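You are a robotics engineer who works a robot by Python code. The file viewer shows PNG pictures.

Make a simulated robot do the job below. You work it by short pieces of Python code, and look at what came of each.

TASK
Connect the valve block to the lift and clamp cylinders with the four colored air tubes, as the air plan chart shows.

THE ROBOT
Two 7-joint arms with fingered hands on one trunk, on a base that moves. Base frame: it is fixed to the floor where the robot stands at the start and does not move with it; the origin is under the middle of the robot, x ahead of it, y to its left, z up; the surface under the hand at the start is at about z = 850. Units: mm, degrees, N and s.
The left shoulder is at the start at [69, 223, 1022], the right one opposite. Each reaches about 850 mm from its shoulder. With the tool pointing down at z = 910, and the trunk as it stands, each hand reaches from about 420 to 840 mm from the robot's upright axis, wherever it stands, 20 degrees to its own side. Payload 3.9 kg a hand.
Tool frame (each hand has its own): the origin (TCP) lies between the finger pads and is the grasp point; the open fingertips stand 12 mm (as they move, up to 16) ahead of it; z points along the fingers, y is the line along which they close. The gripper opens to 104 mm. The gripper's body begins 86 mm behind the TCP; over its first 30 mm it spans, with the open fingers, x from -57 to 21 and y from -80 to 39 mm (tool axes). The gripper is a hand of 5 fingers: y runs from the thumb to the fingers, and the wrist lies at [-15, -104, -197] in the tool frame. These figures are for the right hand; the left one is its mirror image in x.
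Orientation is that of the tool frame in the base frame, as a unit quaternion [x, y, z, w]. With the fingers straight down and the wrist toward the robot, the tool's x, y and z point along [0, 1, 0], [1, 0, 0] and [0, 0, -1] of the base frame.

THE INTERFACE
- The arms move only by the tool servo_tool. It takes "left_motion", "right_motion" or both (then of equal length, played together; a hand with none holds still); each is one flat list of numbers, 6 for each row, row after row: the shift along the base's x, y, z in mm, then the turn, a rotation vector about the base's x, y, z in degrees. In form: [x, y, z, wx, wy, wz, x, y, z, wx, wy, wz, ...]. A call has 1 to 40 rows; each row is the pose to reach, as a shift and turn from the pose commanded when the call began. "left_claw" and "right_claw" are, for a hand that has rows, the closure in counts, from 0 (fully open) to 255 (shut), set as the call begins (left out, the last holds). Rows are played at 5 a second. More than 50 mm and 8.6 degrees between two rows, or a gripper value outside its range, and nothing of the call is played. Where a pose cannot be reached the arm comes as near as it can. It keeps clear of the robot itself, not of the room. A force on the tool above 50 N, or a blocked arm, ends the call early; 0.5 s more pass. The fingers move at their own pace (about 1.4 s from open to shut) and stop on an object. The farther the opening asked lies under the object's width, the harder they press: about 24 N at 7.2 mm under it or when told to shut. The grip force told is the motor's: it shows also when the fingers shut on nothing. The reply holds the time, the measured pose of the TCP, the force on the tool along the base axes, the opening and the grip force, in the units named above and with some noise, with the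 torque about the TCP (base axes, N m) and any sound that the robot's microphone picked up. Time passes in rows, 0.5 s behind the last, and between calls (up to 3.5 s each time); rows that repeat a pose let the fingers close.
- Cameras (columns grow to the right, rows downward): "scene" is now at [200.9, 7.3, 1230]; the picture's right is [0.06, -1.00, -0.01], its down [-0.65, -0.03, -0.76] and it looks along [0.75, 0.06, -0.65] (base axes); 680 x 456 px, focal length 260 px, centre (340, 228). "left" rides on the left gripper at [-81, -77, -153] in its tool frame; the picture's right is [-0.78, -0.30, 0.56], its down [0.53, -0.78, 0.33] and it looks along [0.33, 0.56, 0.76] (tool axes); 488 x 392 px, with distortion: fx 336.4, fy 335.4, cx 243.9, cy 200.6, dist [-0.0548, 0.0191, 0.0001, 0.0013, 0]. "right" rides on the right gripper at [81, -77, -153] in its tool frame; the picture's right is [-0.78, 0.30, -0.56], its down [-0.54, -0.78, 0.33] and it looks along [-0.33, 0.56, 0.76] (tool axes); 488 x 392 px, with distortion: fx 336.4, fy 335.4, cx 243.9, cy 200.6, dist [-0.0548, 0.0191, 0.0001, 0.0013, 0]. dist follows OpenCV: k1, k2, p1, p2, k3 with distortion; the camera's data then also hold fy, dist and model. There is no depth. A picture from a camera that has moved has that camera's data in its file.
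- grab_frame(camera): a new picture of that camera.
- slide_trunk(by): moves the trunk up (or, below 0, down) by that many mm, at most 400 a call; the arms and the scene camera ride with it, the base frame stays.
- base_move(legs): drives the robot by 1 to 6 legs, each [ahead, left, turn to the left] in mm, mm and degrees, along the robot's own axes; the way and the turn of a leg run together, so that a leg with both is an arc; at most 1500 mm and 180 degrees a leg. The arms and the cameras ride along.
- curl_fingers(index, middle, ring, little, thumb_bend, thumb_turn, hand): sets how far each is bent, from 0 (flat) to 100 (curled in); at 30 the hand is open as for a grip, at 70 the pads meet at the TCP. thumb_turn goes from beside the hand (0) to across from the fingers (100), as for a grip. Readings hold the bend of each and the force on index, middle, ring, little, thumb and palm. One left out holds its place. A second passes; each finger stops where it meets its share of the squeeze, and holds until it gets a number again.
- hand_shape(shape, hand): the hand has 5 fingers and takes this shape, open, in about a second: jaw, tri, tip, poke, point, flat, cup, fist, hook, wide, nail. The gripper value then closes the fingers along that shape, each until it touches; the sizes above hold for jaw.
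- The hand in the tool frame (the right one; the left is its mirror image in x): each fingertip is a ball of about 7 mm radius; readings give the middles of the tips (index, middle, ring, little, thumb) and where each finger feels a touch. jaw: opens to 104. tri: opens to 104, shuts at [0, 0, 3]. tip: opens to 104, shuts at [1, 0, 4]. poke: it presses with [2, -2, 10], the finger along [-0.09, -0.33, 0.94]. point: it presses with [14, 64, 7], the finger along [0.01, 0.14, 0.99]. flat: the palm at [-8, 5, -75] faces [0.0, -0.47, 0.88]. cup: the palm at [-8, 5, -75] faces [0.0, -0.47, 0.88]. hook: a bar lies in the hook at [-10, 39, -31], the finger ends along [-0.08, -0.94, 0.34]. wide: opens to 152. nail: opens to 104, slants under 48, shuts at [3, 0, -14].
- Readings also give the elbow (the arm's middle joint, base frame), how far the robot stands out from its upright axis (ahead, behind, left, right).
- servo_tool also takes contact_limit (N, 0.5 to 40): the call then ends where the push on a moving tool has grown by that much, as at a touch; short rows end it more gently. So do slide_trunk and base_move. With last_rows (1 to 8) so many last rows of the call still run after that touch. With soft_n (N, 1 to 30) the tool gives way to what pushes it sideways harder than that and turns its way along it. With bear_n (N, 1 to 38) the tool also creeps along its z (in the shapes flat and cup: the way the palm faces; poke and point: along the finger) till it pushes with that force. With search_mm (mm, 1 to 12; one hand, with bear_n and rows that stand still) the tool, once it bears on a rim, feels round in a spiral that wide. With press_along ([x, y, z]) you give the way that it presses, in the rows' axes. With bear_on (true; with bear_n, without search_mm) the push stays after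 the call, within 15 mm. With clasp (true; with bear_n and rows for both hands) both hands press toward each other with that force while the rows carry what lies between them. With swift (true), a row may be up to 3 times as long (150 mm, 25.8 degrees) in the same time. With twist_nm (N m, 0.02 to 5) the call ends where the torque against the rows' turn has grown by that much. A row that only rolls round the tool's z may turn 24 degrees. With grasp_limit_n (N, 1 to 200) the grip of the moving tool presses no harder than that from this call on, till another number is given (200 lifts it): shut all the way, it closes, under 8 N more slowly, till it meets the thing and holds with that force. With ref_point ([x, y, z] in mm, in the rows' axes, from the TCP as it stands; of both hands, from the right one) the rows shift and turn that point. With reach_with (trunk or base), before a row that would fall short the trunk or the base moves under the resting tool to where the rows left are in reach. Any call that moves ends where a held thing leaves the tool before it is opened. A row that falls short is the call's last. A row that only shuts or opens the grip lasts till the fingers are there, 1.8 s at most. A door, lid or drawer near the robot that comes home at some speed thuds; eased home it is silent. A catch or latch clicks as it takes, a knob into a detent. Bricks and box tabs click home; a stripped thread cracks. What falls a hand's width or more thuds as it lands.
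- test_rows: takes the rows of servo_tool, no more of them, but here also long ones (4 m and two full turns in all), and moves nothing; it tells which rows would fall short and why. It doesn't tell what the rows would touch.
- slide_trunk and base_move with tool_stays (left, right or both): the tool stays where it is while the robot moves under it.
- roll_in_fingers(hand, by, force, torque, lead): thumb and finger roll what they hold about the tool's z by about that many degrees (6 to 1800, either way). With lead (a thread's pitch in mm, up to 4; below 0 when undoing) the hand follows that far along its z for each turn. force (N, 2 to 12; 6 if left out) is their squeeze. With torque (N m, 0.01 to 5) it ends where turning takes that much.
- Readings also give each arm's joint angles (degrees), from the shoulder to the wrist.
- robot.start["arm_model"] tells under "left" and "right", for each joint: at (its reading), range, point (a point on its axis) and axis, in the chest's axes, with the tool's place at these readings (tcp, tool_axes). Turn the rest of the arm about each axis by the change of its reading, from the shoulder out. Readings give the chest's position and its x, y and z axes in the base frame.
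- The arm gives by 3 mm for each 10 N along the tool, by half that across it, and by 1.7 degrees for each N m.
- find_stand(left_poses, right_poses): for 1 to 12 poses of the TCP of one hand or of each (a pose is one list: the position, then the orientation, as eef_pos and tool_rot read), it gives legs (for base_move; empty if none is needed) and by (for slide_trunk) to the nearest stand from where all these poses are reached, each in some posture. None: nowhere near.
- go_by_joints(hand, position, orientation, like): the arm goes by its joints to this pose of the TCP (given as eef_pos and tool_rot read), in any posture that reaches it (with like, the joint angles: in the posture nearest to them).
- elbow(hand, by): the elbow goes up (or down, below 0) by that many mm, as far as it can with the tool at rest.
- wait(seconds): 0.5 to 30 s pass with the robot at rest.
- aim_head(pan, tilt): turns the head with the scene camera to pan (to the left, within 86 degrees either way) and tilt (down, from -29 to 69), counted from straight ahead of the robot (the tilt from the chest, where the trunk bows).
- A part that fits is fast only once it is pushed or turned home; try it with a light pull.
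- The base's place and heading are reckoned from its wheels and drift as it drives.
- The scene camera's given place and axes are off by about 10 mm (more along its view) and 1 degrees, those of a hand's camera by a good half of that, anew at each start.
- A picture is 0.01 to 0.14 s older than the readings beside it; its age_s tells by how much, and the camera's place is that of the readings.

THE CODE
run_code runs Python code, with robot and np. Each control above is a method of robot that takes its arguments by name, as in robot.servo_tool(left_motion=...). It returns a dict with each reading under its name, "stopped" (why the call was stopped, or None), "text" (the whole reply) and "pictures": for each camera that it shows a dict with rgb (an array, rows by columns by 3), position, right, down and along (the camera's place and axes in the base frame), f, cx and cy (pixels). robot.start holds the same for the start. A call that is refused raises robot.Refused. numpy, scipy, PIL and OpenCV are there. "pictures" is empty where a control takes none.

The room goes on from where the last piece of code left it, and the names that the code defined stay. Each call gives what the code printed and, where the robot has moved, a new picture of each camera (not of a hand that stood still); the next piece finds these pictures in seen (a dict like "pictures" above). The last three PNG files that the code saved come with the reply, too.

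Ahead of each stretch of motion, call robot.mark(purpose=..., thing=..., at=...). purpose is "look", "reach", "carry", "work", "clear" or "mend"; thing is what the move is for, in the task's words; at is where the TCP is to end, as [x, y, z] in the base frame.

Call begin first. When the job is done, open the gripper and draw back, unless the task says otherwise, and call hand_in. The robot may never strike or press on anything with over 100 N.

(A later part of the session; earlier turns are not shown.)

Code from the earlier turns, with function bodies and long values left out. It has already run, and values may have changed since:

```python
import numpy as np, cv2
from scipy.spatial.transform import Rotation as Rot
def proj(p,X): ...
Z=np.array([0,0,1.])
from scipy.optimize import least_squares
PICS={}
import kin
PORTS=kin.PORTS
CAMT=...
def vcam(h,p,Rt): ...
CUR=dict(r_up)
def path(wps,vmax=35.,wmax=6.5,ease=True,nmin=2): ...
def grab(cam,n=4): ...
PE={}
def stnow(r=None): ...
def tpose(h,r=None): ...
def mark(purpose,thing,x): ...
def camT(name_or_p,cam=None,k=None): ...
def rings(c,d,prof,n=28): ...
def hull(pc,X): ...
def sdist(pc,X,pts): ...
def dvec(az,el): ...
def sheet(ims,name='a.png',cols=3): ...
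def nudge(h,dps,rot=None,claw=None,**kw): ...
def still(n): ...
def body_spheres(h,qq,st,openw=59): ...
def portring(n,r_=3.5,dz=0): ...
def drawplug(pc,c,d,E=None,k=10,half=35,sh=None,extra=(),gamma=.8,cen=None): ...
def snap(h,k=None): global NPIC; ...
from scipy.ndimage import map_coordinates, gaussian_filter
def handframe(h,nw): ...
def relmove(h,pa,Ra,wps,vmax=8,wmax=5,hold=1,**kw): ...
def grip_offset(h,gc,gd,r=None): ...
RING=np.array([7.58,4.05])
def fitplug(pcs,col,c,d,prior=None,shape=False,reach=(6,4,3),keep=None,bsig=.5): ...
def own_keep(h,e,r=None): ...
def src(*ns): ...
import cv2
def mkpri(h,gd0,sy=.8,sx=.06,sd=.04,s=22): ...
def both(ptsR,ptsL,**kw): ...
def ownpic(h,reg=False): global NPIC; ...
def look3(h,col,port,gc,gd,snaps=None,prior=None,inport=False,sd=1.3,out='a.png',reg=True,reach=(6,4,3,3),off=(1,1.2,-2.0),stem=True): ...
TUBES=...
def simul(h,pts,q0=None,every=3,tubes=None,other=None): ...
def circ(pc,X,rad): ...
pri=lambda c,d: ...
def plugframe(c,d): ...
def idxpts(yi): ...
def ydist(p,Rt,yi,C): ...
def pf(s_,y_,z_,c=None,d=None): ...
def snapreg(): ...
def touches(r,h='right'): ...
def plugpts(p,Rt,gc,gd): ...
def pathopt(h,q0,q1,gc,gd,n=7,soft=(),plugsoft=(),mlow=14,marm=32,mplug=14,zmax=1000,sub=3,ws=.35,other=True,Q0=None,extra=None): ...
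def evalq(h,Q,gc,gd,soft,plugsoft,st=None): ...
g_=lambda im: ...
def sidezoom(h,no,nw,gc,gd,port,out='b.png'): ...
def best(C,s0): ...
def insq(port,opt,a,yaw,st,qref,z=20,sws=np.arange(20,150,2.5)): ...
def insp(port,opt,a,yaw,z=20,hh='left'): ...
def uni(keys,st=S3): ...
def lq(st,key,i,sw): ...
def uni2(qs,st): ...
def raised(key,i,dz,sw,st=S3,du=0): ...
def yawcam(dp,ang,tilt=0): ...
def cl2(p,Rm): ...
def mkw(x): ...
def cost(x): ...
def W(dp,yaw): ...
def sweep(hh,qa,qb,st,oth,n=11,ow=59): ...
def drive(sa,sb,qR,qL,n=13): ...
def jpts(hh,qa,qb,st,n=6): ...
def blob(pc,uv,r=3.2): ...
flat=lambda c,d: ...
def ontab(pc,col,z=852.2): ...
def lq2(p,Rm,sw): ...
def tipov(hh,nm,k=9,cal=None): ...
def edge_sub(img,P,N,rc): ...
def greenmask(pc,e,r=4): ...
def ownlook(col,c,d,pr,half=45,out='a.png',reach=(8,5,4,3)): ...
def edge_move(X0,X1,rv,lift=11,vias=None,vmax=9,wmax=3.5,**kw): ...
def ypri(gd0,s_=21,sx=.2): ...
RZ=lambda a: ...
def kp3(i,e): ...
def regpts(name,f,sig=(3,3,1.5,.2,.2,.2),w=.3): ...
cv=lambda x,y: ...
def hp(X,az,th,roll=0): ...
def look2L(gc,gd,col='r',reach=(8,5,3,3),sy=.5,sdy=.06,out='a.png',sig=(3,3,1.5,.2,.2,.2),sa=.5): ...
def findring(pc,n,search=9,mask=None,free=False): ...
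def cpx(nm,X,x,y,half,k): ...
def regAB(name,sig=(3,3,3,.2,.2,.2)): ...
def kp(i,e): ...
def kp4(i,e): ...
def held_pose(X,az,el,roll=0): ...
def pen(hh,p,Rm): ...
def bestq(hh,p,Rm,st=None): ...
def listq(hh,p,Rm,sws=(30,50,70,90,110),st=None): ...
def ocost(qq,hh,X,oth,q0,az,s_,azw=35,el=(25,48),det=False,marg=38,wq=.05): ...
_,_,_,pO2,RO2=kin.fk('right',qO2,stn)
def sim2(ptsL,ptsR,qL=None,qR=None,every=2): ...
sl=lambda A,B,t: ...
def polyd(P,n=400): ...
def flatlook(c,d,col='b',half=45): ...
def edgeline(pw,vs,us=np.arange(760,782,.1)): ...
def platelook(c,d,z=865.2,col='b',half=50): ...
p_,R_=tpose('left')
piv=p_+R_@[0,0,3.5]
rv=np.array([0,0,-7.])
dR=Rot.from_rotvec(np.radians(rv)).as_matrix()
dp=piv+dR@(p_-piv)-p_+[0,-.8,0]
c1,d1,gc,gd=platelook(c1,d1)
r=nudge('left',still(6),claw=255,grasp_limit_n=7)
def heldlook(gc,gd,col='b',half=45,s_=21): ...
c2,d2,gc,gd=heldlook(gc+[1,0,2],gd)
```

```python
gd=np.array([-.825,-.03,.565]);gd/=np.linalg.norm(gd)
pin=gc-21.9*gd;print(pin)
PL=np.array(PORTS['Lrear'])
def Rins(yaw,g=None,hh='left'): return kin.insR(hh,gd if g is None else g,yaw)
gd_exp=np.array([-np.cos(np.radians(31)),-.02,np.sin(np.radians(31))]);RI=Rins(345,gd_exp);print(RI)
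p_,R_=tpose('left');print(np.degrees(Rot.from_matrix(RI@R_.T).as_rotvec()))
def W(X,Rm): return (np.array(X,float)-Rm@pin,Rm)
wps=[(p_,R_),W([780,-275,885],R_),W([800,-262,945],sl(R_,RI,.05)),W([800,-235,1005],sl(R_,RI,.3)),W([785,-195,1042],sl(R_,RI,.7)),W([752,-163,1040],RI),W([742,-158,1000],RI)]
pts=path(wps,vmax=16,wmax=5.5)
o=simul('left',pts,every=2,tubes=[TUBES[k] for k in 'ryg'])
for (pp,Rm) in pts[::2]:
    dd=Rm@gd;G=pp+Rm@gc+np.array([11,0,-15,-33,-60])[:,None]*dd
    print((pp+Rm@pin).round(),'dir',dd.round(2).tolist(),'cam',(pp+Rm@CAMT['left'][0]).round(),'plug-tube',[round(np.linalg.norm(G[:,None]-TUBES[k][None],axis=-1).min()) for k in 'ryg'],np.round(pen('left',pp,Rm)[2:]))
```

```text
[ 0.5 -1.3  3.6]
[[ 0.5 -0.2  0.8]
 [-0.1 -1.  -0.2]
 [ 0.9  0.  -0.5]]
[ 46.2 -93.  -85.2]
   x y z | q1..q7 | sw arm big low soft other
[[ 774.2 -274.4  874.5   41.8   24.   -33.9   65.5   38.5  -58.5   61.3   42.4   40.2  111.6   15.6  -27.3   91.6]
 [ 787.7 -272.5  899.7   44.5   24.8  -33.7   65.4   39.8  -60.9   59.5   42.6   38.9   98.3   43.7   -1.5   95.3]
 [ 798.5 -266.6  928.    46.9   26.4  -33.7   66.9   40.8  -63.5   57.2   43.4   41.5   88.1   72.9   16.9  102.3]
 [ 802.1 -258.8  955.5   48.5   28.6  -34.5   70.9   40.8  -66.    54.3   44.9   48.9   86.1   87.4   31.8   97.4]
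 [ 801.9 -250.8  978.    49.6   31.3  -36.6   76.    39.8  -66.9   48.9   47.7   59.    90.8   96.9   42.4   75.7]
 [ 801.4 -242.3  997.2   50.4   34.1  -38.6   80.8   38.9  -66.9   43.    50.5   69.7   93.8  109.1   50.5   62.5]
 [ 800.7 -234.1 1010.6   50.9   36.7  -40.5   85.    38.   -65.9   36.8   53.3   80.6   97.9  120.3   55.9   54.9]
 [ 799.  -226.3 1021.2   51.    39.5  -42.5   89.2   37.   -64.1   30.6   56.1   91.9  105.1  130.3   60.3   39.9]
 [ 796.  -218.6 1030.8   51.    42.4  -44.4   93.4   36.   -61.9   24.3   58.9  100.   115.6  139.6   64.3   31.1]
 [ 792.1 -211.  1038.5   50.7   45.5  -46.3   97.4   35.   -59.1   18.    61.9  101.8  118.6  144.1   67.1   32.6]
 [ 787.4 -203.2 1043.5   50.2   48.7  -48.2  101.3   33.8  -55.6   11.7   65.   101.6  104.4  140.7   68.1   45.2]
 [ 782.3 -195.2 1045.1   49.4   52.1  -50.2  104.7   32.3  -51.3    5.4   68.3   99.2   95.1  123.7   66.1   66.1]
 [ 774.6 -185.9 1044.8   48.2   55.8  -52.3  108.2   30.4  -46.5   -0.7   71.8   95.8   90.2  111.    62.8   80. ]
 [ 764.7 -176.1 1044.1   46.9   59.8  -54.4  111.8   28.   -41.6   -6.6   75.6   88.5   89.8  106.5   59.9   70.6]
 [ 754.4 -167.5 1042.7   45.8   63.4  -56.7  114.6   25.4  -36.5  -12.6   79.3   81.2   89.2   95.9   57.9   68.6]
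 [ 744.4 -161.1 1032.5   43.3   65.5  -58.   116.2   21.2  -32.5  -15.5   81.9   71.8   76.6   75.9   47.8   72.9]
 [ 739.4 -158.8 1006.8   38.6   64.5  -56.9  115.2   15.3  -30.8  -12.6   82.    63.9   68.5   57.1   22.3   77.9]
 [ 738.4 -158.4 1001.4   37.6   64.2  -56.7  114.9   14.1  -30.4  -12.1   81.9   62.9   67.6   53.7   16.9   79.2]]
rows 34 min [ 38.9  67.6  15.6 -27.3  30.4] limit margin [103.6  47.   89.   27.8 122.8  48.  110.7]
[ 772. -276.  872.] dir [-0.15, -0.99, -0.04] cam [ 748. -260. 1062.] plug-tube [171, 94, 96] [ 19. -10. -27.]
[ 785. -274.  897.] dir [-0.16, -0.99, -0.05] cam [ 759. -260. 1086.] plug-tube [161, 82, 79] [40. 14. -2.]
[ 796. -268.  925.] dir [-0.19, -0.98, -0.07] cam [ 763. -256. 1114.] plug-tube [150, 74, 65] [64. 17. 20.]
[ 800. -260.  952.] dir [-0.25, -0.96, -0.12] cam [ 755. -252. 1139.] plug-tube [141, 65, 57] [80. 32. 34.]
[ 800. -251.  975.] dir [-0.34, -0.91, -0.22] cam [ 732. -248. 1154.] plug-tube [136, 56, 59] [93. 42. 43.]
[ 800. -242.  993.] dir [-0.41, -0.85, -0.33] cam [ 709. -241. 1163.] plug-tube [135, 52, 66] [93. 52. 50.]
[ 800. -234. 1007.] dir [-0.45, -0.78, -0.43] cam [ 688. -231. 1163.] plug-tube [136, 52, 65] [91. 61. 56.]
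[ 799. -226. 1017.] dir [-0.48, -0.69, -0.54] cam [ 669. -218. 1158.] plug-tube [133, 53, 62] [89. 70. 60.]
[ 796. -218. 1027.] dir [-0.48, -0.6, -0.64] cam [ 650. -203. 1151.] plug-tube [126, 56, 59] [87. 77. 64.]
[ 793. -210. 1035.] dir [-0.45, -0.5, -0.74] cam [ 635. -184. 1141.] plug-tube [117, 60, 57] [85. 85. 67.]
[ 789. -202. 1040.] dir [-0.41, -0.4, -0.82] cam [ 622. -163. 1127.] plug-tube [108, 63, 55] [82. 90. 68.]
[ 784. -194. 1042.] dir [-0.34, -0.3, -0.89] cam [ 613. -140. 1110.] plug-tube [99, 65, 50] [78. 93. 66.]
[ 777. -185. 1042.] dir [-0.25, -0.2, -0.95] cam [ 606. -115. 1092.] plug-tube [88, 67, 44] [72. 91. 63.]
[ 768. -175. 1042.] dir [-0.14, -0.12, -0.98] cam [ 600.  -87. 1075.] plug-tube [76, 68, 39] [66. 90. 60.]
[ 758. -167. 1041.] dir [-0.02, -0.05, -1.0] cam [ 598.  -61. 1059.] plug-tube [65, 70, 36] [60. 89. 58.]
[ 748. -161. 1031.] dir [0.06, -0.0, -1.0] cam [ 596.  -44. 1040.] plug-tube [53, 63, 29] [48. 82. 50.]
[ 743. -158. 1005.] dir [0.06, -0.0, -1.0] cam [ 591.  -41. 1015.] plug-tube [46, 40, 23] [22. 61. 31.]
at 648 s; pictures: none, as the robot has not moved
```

```python
wps=[(p_,R_),W([780,-273,885],R_),W([800,-250,945],sl(R_,RI,.05)),W([800,-212,1003],sl(R_,RI,.3)),W([786,-178,1038],sl(R_,RI,.7)),W([752,-161,1038],RI),W([742,-158,1003],RI)]
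pts=path(wps,vmax=16,wmax=5.5);o=simul('left',pts,every=0,tubes=[TUBES[k] for k in 'ryg'])
mark('carry','blue air tube, right plug, to the lift cylinder rear port',PL+[0,0,22])
r=relmove('left',p_,R_,wps[1:],vmax=16,wmax=5.5,hold=1,grasp_limit_n=11.5,claw=255)
print(r['left_fingertips'],touches(r,'left'))
c2,d2,gc,gd=heldlook(gc,gd)
pr=grab('right',6);pl=grab('left',4)
sheet([cv2.resize(g_(p['rgb']),None,fx=2,fy=2,interpolation=cv2.INTER_CUBIC) for p in (pl,pr)],'b.png',cols=2)
```

```text
rows 34 min [ 40.2  67.5  15.6 -27.6  44.9] limit margin [102.8  47.1  90.6  27.8 122.1  48.  110.7]
t 654.9 stopped: None | trunk [-383.0, 8.0] chest [ 131.8  -48.4 1270.5]
left T [ 738.8 -159.1 1003.2] F(t) [-0.5 -0.3  0.5] Tq [-0.01, 0.04, 0.0] w 8.5 gf 11.4 ff [10.9, 0.0, 0.1, 0.0, 10.8, 0.0] 
    q [35.8, 63.7, -54.1, 115.3, 16.4, -31.1, -14.9] sw 81 clear 64
  >> left_touch : [[-2.3, 6.1, 3.8], None, None, None, [-1.0, -8.1, 2.8]]
  >> left joints allow a turn about the tool's z of : [130.0, -80.0]
[[-1.9, 10.1, 3.2], [7.2, -2.6, -58.9], [25.4, -4.7, -65.3], [37.0, -6.0, -70.8], [-1.2, -12.9, 1.9]] [[[-2.3, 6.1, 3.8], None, None, None, [-1.0, -8.1, 2.8]]]
[ 741.5 -159.3  980. ] [0.021, -0.028, -0.999] [(32, -0.14, 0.09)] [-19.3  -0.8  14.3] [-0.839, 0.0, 0.544] a 33.0
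outward of index -0.1, of thumb 0.6; pinch 21.3 behind the front
at 655 s; pictures: scene, left, a.png, b.png
```

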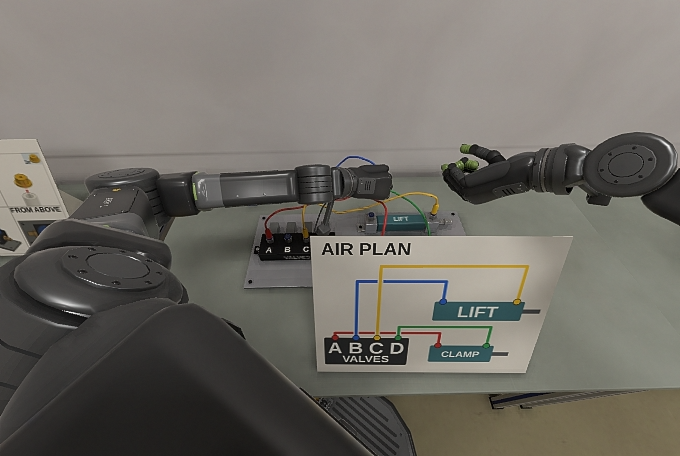

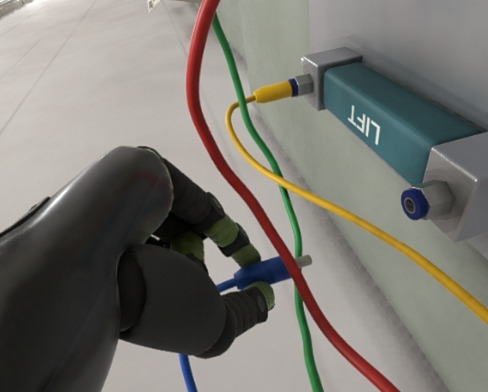

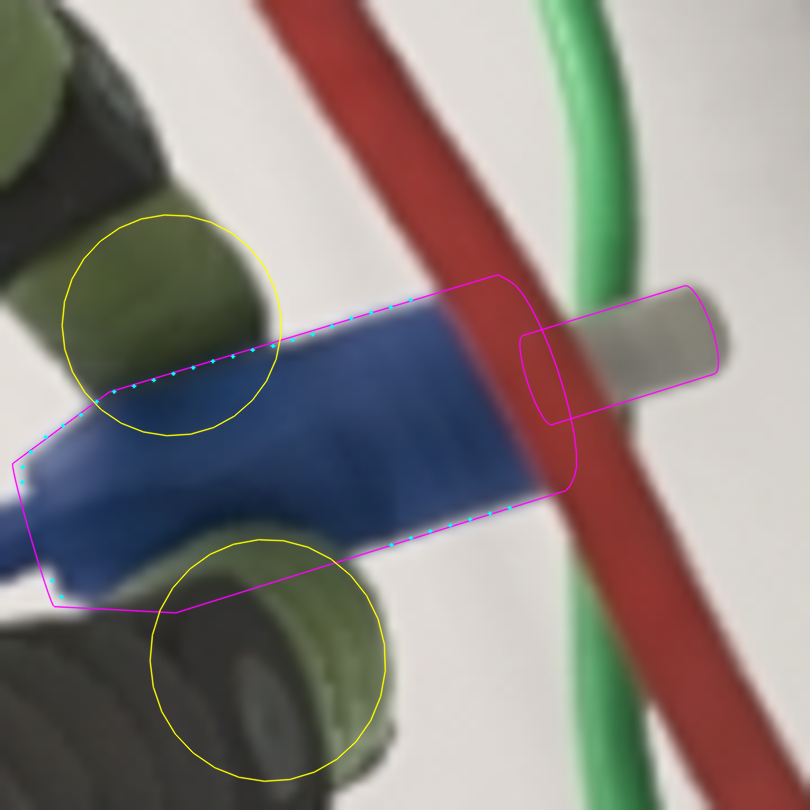

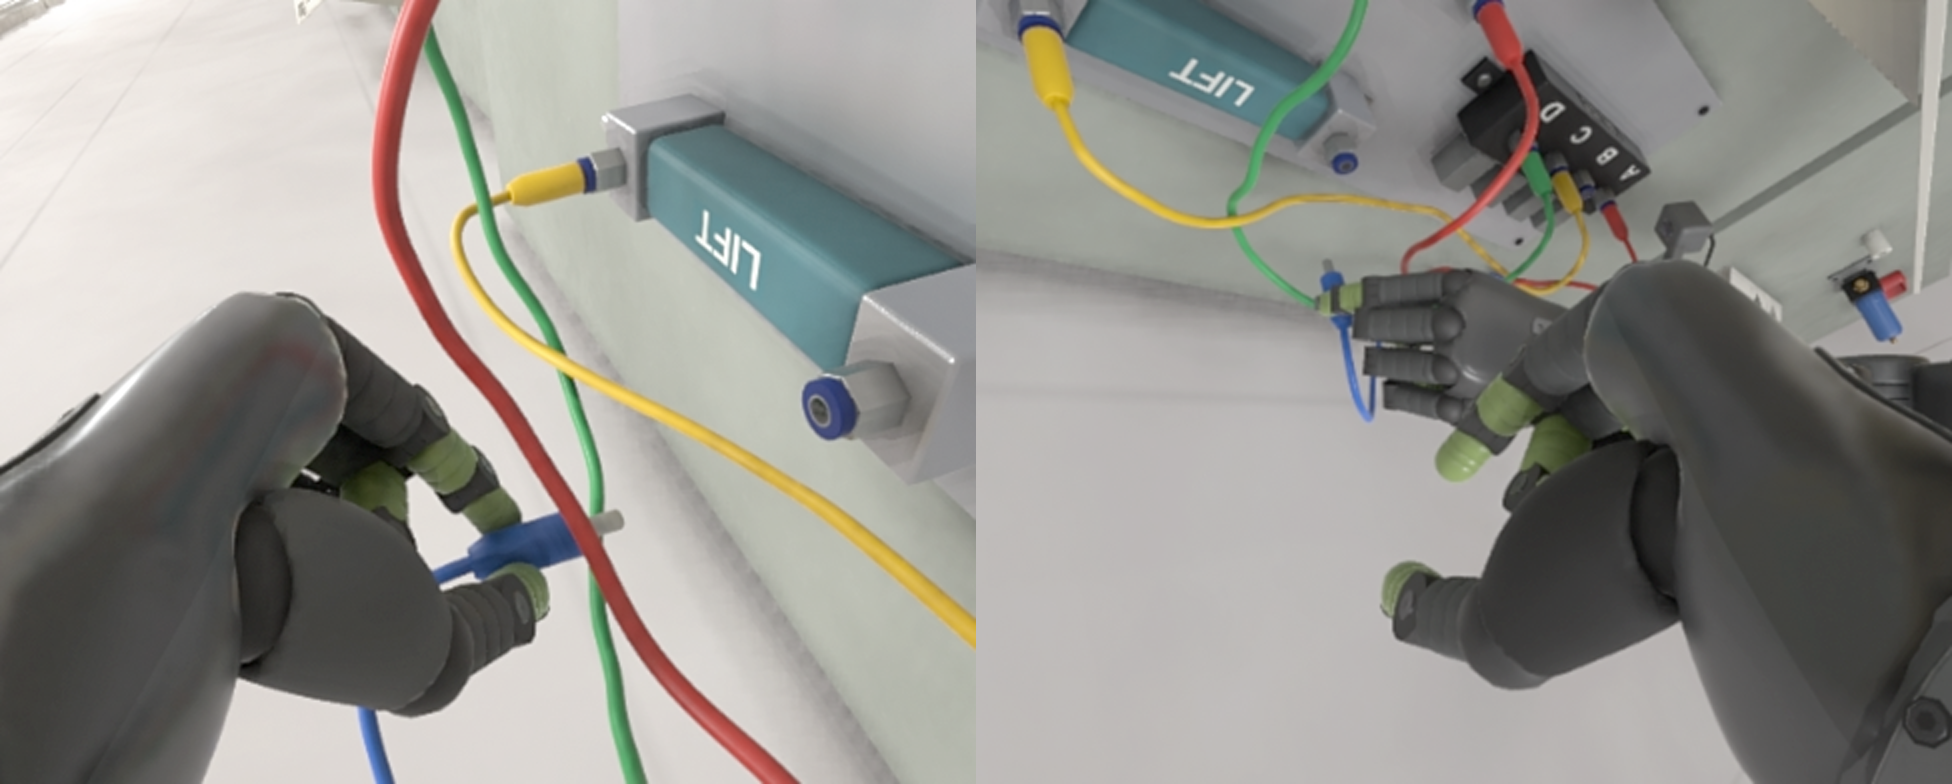

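```python
gd=gd/np.linalg.norm(gd);pin=gc-21.5*gd;RI=Rins(345,gd)
p_,R_=tpose('left');off=np.array([.7,.3,-.8])
wl=[(p_,R_),W([739,-157,980]-off,RI),W([724,-152,966]-off,RI),W(PL+[0,0,11+21.5+11]-off,RI)]
ptsL=path(wl,vmax=7,wmax=3)
pr_,Rr_=tpose('right')
pO2b=pO2+[-2,-8,4]
ptsR=path([(pr_,Rr_),(np.array([715,-262,1120.]),sl(Rr_,RO2,.45)),(np.array([765,-225,1080.]),sl(Rr_,RO2,.8)),(pO2b,RO2)],vmax=20,wmax=4)
print(len(ptsL),len(ptsR));sim2(ptsL,ptsR,every=1);print(proj(vcam('right',pO2b,RO2),np.array([PL,PL+[0,0,50]])))
```

```text
11 16
L xyz q sw big low soft | R xyz q big soft gap
[739, -159, 1000] [36, 63, -55, 114, 17, -31, -15] [80, 66, 54, 16] | [641, -278, 1151] [91, 25, -93, 90, -61, 33, 20] [38, 133, 99]
[738, -159, 995] [36, 63, -55, 114, 17, -31, -16] [80, 66, 51, 12] | [652, -277, 1147] [90, 23, -93, 87, -60, 33, 21] [39, 130, 96]
[738, -158, 989] [36, 63, -55, 113, 17, -30, -16] [81, 67, 48, 6] | [665, -276, 1143] [89, 20, -92, 84, -58, 34, 22] [42, 126, 91]
[737, -158, 983] [36, 62, -56, 113, 17, -30, -16] [81, 67, 46, 0] | [678, -273, 1138] [89, 18, -92, 80, -57, 34, 23] [46, 124, 86]
[733, -156, 978] [35, 62, -55, 113, 16, -30, -16] [81, 65, 44, -6] | [690, -270, 1133] [88, 16, -92, 77, -56, 34, 25] [50, 121, 80]
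[729, -155, 974] [33, 62, -55, 114, 14, -30, -15] [81, 62, 45, -9] | [702, -266, 1127] [87, 13, -91, 73, -54, 35, 26] [56, 115, 74]
[724, -153, 971] [32, 62, -54, 114, 13, -30, -14] [81, 59, 48, -7] | [713, -263, 1121] [86, 11, -91, 69, -53, 35, 28] [62, 110, 70]
[719, -152, 968] [31, 62, -54, 115, 11, -31, -13] [81, 55, 51, -7] | [724, -258, 1114] [85, 8, -91, 65, -52, 36, 29] [63, 104, 67]
[713, -150, 966] [29, 62, -53, 116, 10, -31, -12] [81, 50, 46, -8] | [736, -252, 1106] [84, 6, -90, 61, -50, 36, 30] [55, 99, 62]
[709, -149, 964] [29, 62, -53, 117, 9, -31, -12] [81, 47, 42, -5] | [746, -245, 1098] [83, 3, -90, 57, -49, 36, 31] [48, 93, 58]
[707, -149, 964] [28, 62, -53, 117, 9, -32, -11] [81, 45, 41, -4] | [756, -236, 1089] [82, 0, -90, 53, -48, 36, 33] [42, 89, 55]
[707, -149, 964] [28, 62, -53, 117, 9, -32, -11] [81, 45, 41, -4] | [764, -227, 1081] [82, -3, -89, 49, -47, 36, 34] [37, 85, 52]
[707, -149, 964] [28, 62, -53, 117, 9, -32, -11] [81, 45, 41, -4] | [770, -216, 1074] [81, -6, -89, 46, -46, 36, 37] [33, 82, 49]
[707, -149, 964] [28, 62, -53, 117, 9, -32, -11] [81, 45, 41, -4] | [775, -203, 1067] [80, -8, -90, 43, -45, 35, 39] [30, 73, 43]
[707, -149, 964] [28, 62, -53, 117, 9, -32, -11] [81, 45, 41, -4] | [778, -192, 1063] [80, -10, -90, 42, -45, 35, 41] [27, 65, 38]
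[707, -149, 964] [28, 62, -53, 117, 9, -32, -11] [81, 45, 41, -4] | [779, -187, 1061] [80, -11, -90, 41, -45, 34, 42] [25, 62, 37]
[707, -149, 964] [28, 62, -53, 117, 9, -32, -11] [81, 45, 41, -4] | [779, -187, 1061] [80, -11, -90, 41, -45, 34, 42] [25, 62, 37]
[[ 45.5  34.8]
 [125.9  63.3]]
at 655 s; pictures: none, as the robot has not moved
```

```python
pO2b=pO2+[-10,-14,14]
cam0=pO2+RO2@CAMT['right'][0];cam1=pO2b+RO2@CAMT['right'][0]
a_=(PL-cam0)/np.linalg.norm(PL-cam0);b_=(PL-cam1)/np.linalg.norm(PL-cam1);dR=Rot.align_vectors([b_],[a_])[0].as_matrix();RO2b=dR@RO2;pO2b=cam1-RO2b@CAMT['right'][0]
ptsR=path([(pr_,Rr_),(np.array([710,-264,1126.]),sl(Rr_,RO2b,.45)),(np.array([757,-228,1090.]),sl(Rr_,RO2b,.8)),(pO2b,RO2b)],vmax=20,wmax=4)
sim2(ptsL,ptsR,every=5);print(proj(vcam('right',pO2b,RO2b),np.array([PL,PL+[0,0,50]])))
r=both(ptsR+[ptsR[-1]],ptsL)
print(r['left_fingertips'],touches(r,'left'))
sp=body_spheres('right',r['right_joint angles'],stnow(),23);print('right chart clearance',(kin.dbig(sp[0])-sp[1]).min())
no,nw=snap('left');print(no,nw)
sheet([cv2.resize(g_(PICS[n][2]['rgb']),None,fx=2,fy=2,interpolation=cv2.INTER_CUBIC) for n in (nw,no)],'b.png',cols=2)
```

```text
L xyz q sw big low soft | R xyz q big soft gap
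[739, -159, 1000] [36, 63, -55, 114, 17, -31, -15] [80, 66, 54, 16] | [641, -278, 1151] [91, 25, -93, 90, -61, 33, 20] [38, 133, 99]
[729, -155, 974] [33, 62, -55, 114, 14, -30, -15] [81, 62, 45, -9] | [698, -268, 1132] [88, 14, -91, 74, -54, 35, 27] [53, 120, 78]
[707, -149, 964] [28, 62, -53, 117, 9, -32, -11] [81, 45, 41, -4] | [748, -239, 1099] [84, 2, -90, 56, -48, 35, 35] [49, 95, 58]
[707, -149, 964] [28, 62, -53, 117, 9, -32, -11] [81, 45, 41, -4] | [771, -193, 1072] [81, -8, -91, 46, -45, 33, 45] [33, 74, 44]
[707, -149, 964] [28, 62, -53, 117, 9, -32, -11] [81, 45, 41, -4] | [771, -193, 1072] [81, -8, -91, 46, -45, 33, 45] [33, 74, 44]
[[ 39.4  38.6]
 [115.3  65.8]]
t 659.2 stopped: None | trunk [-383.0, 8.0] chest [ 132.4  -47.5 1270.7]
left T [ 708.3 -147.1  963.7] F(t) [ 0.5  1.1 -0.6] Tq [-0.01, 0.02, 0.06] w 8.5 gf 11.8 ff [10.9, 0.0, 0.0, 0.0, 10.7, 0.0] 
    q [27.5, 62.9, -52.3, 117.4, 8.3, -31.4, -10.9] sw 81 clear 45
right T [ 769.9 -194.8 1072.1] F(t) [ 0.5 -0.  -0.4] Tq [0.0, 0.01, 0.0] w 27.2 gf 0.1 ff [0.1, 0.0, 0.0, 0.0, 0.1, 0.0] 
    q [81.3, -7.2, -91.2, 47.3, -45.1, 32.3, 45.5] sw 87 clear 32
  >> left_touch : [[-2.5, 6.1, 4.4], None, None, None, [-1.4, -8.4, 3.2]]
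  >> left joints allow a turn about the tool's z of : [220.0, -80.0]
  >> right joints allow a turn about the tool's z of : [80.0, -60.0]
[[-1.9, 10.1, 3.2], [7.2, -2.6, -58.9], [25.4, -4.7, -65.3], [37.0, -6.0, -70.8], [-1.2, -12.9, 1.9]] [[[-2.5, 6.1, 4.4], None, None, None, [-1.4, -8.4, 3.2]]]
right chart clearance 33.962973870532736
o245 w245
at 659 s; pictures: scene, right, left, b.png
```

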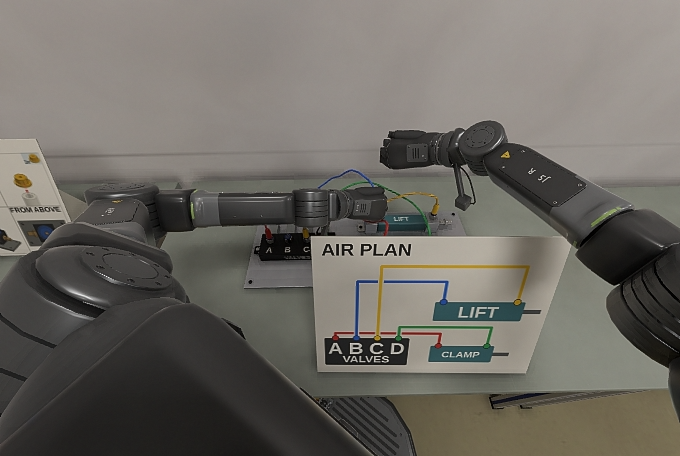

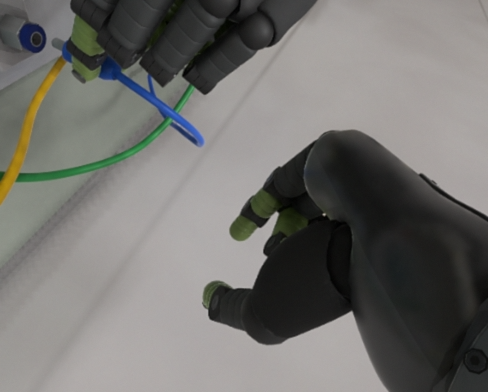

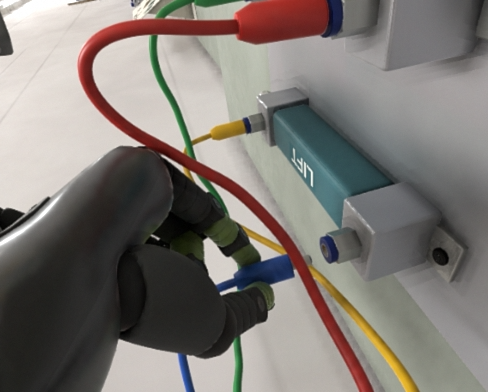

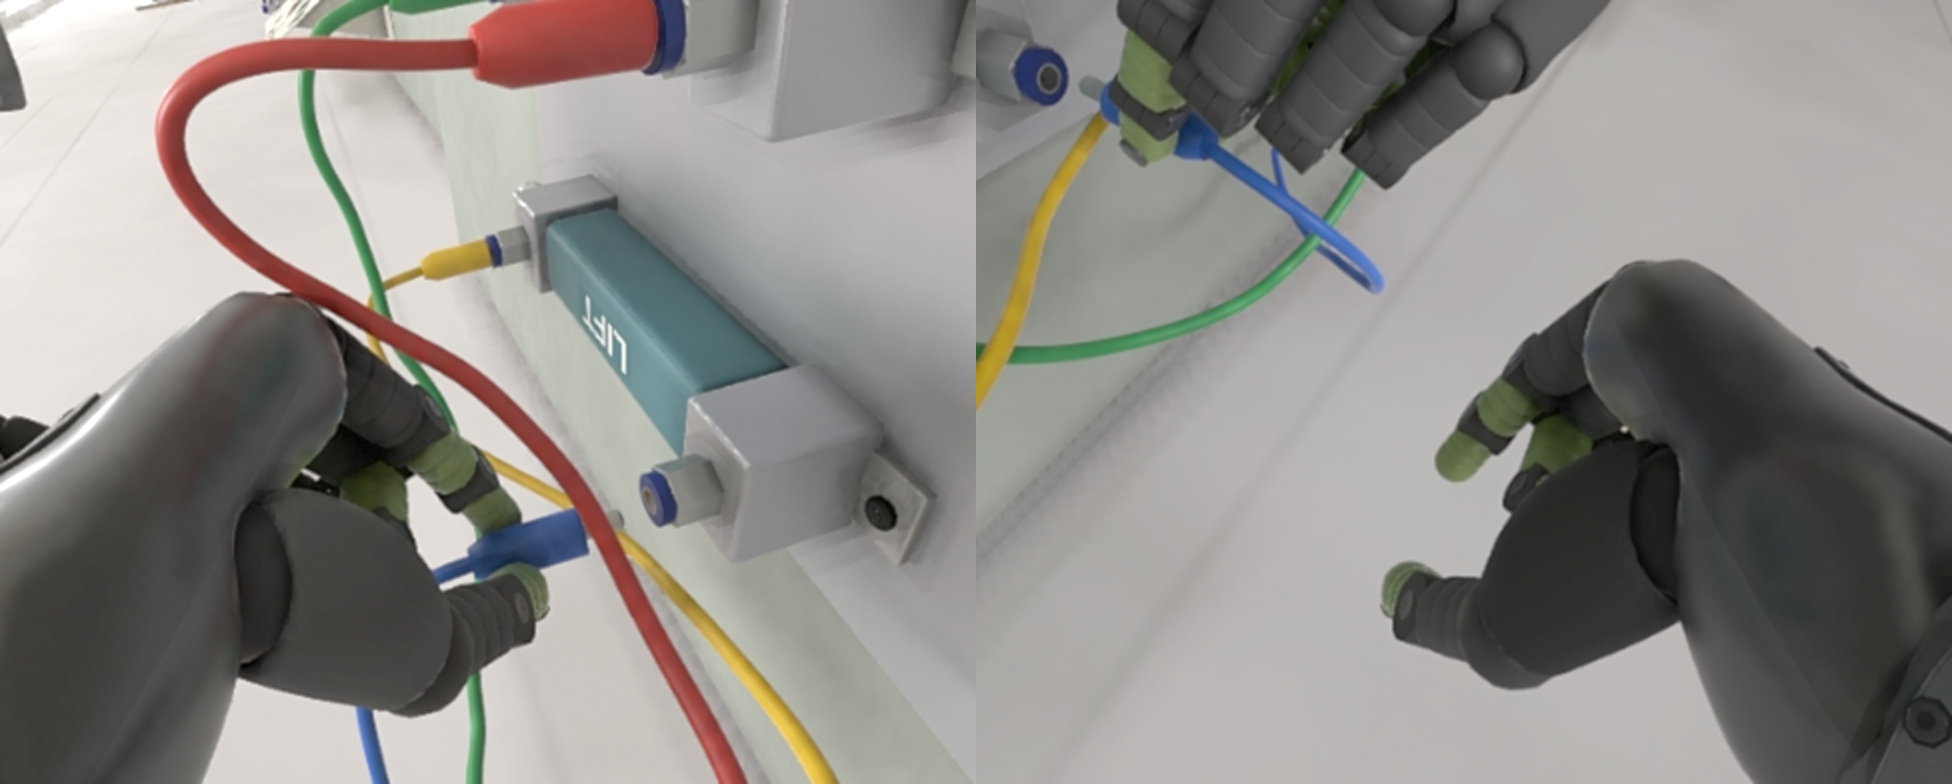

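```python
gc,gd,c,d=look3('left','b','Lrear',gc,gd,snaps=(no,nw),prior=mkpri('left',gd),off=(.7,.3,-.8))
```

```text
o245 pe [0.34, 0.78, 0.16, -0.03, 0.02, -0.01] {'Lrear': [0.0, 0.0]}
w245 no ports
in hand [-20.9  -2.   11.8] [-0.893, -0.041, 0.449] n 28 38 shrink [-0.4 -0.2] dl [ 0.1  0.1 -2.6] tcp-read [ 2.7 -0.7 -1.2] 
front [ 710.1 -145.6  938.5] dir [-0.092, 0.062, -0.994] tilt 6.4 tip - port [-0.3  3.4 10.4]
outward of index -0.8, of thumb 0.0; pinch 21.5 behind the front
stem sides [-2.7  3. ] width 5.7 mid 0.15 along n [ 0.8 -0.6 -0.1] | end 2.70 along [-0.5 -0.4 -0.8]
at 659 s; pictures: a.png
```

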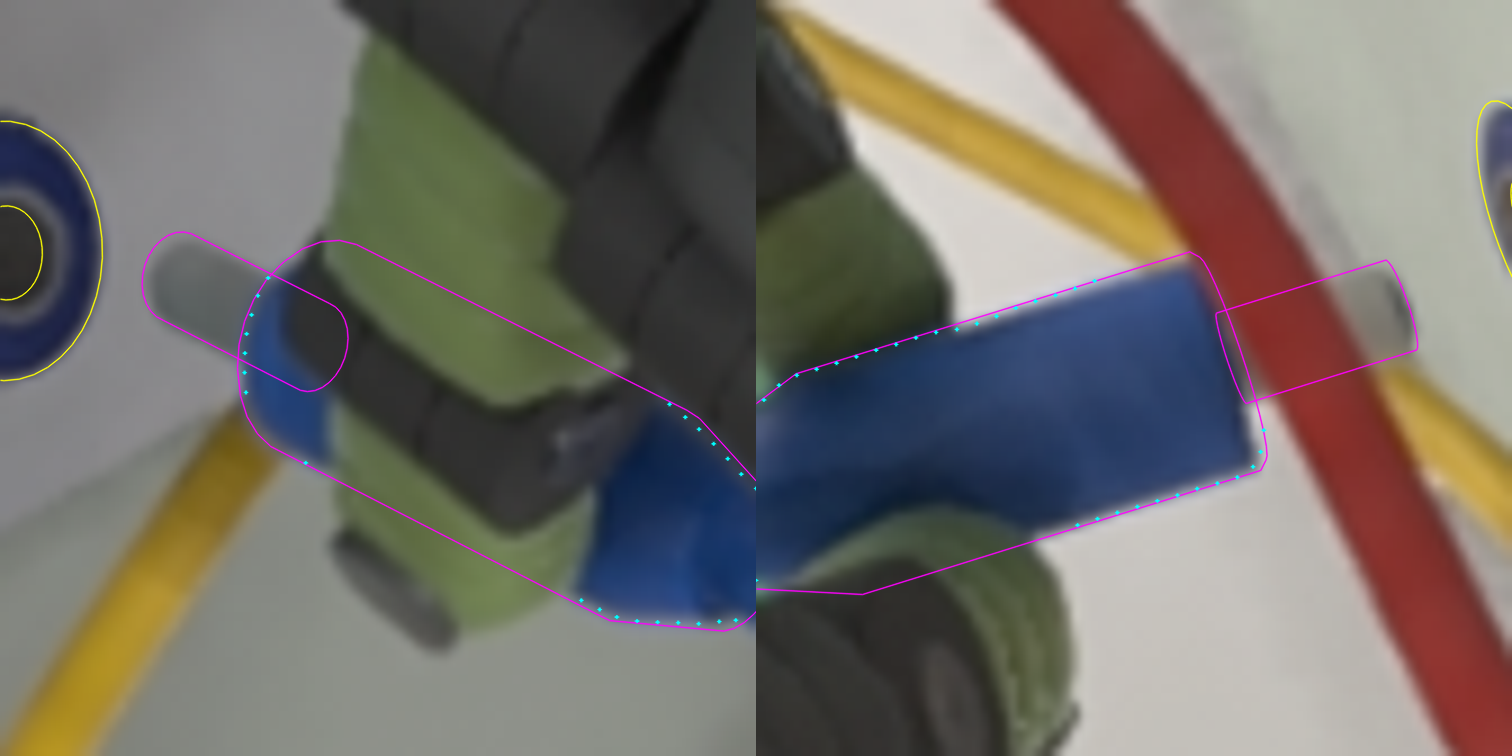

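```python
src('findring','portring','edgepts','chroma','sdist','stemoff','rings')
pw=camT(nw)
im=drawplug(pw,None,None,None,k=14,half=32,cen=PL+[0,0,0],extra=[(portring('Lrear',r_),(255,255,0)) for r_ in (2.9,8)]+[(portring('Lrear',8)-[0,0,5],(0,255,255))])
sheet([im],'a.png')
```

```text
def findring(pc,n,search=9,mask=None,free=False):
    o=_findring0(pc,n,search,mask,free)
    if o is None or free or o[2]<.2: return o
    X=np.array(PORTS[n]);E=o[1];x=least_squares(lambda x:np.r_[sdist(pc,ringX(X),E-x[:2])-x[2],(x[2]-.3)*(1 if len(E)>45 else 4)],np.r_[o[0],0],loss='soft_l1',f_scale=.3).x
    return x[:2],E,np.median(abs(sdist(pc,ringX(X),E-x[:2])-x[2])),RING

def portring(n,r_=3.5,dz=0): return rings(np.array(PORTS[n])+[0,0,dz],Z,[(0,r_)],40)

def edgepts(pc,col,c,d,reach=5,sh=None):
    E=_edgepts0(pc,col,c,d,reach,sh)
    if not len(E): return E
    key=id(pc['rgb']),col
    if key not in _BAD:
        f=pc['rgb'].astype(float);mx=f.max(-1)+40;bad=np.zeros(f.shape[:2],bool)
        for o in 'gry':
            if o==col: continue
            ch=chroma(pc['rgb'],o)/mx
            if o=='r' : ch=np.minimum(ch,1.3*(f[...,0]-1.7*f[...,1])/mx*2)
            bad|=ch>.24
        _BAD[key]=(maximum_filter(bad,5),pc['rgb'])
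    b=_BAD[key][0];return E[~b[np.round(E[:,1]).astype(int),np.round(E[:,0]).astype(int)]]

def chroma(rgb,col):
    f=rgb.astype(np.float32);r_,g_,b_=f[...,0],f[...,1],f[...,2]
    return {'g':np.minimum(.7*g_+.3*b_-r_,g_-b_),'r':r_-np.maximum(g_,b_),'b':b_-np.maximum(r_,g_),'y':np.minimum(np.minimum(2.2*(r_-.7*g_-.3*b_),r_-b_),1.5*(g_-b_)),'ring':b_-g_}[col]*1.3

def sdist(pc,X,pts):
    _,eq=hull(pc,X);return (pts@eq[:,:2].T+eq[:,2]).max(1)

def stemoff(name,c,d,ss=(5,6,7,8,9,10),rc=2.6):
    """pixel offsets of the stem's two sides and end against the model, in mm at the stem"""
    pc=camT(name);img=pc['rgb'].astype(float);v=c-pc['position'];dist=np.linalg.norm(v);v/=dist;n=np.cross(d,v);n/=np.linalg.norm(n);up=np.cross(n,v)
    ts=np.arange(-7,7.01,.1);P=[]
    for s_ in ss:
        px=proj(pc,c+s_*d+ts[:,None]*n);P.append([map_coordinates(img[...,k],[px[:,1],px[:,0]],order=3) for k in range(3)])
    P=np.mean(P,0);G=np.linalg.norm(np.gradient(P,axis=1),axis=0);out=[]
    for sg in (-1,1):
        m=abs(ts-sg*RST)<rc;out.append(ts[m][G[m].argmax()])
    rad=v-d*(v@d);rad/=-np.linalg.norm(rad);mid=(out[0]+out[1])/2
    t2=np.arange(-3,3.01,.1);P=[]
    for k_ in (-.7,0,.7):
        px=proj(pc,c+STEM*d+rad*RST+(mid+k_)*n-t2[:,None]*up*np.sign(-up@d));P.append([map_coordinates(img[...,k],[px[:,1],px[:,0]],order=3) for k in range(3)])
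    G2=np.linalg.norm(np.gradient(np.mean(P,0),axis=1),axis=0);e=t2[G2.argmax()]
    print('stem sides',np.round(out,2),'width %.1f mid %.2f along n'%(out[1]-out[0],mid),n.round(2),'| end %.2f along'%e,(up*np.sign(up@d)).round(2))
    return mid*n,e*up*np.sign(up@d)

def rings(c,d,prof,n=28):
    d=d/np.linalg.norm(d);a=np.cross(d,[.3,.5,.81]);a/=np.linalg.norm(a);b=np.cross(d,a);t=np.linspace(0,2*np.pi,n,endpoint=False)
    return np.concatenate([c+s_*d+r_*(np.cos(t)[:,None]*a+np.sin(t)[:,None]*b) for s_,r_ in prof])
at 659 s; pictures: a.png
```

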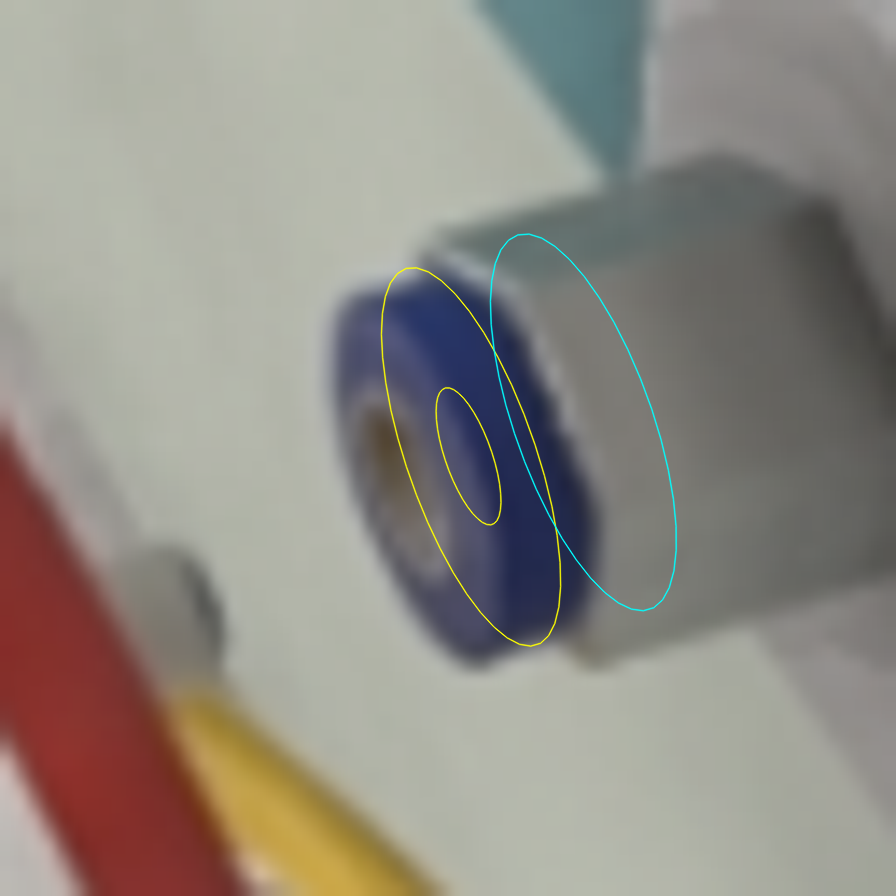

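```python
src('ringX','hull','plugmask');print(RING)
def collarfit(pc,port,mask=None,x0=(0,0),reach=(7,3,2),hgt=4.2):
    X=rings(np.array(PORTS[port]),Z,[(0,8),(-hgt,8)],60);H_,eq=hull(pc,X);img=pc['rgb'].astype(float)
    dark=img[...,:2].mean(-1);cen=H_.mean(0);x=np.array([*x0,0.])
    seg=np.r_[H_,H_[:1]];s_=np.r_[0,np.cumsum(np.linalg.norm(np.diff(seg,axis=0),axis=1))];t=np.arange(0,s_[-1],1.);P=np.c_[np.interp(t,s_,seg[:,0]),np.interp(t,s_,seg[:,1])]
    N=eq[(P@eq[:,:2].T+eq[:,2]).argmax(1),:2]
    blue=lambda px:map_coordinates(img[...,2]-img[...,1],[px[:,1],px[:,0]],order=1)
    for rc in reach:
        E=[];ts=np.arange(-rc,rc+.01,.1)
        for p,n in zip(P,N):
            px=p+x[:2]+ts[:,None]*n;val=map_coordinates(dark,[px[:,1],px[:,0]],order=3);g=np.gradient(val);i=g.argmax()
            if 2<i<len(ts)-3 and g[i]>1.5 and blue(px[i:i+1]-2*n)[0]>12 and blue(px[i:i+1]+2.5*n)[0]<12: E.append(px[i])
        E=np.array(E)
        if len(E)<12: return None
        x=least_squares(lambda x:np.r_[sdist(pc,X,E-x[:2])-x[2],x[2]*2],x,loss='soft_l1',f_scale=.3).x
    return x[:2],E,np.median(abs(sdist(pc,X,E-x[:2])-x[2])),x[2]
PE[nw]=np.zeros(6);pw=camT(nw);o=collarfit(pw,'Lrear');print(o[0],len(o[1]),o[2:],)
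_findring1=findring
def findring(pc,n,search=9,mask=None,free=False):
    v=pc['position']-np.array(PORTS[n])
    if v[2]/np.linalg.norm(v)<.42 and not free:
        px=proj(pc,np.array(PORTS[n]))[0]
        if v@pc['along']>-30 or (px<12).any() or (px>[476,380]).any() or np.linalg.norm(v)>300: return None
        return collarfit(pc,n)
    return _findring1(pc,n,search,mask,free)
gc,gd,c,d=look3('left','b','Lrear',gc,gd,snaps=(no,nw),prior=mkpri('left',gd),off=(1.5,-.3,-1.2))
pw=camT(nw);im=drawplug(pw,c,d,o[1],k=12,half=40,cen=PL+[0,0,10],extra=[(portring('Lrear',r_),(255,255,0)) for r_ in (2.9,8)]+[(portring('Lrear',8)-[0,0,4.2],(0,255,255))]);sheet([im],'b.png')
```

```text
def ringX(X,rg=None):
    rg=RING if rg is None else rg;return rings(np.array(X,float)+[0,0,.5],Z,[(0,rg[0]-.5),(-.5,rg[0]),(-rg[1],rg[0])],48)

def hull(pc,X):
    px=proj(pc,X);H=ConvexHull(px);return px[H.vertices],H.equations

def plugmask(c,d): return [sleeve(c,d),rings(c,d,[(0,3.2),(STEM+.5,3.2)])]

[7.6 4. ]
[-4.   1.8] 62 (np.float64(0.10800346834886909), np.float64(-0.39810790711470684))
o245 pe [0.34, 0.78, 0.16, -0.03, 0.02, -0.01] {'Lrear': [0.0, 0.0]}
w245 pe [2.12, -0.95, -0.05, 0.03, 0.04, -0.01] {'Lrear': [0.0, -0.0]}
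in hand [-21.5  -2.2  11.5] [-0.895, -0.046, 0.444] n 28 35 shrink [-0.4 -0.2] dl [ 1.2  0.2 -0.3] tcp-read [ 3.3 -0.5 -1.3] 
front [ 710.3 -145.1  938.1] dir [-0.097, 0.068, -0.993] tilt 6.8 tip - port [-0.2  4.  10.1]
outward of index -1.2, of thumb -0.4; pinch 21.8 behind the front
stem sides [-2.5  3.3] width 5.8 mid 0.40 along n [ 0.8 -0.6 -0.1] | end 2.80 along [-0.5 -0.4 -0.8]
at 659 s; pictures: a.png, b.png
```

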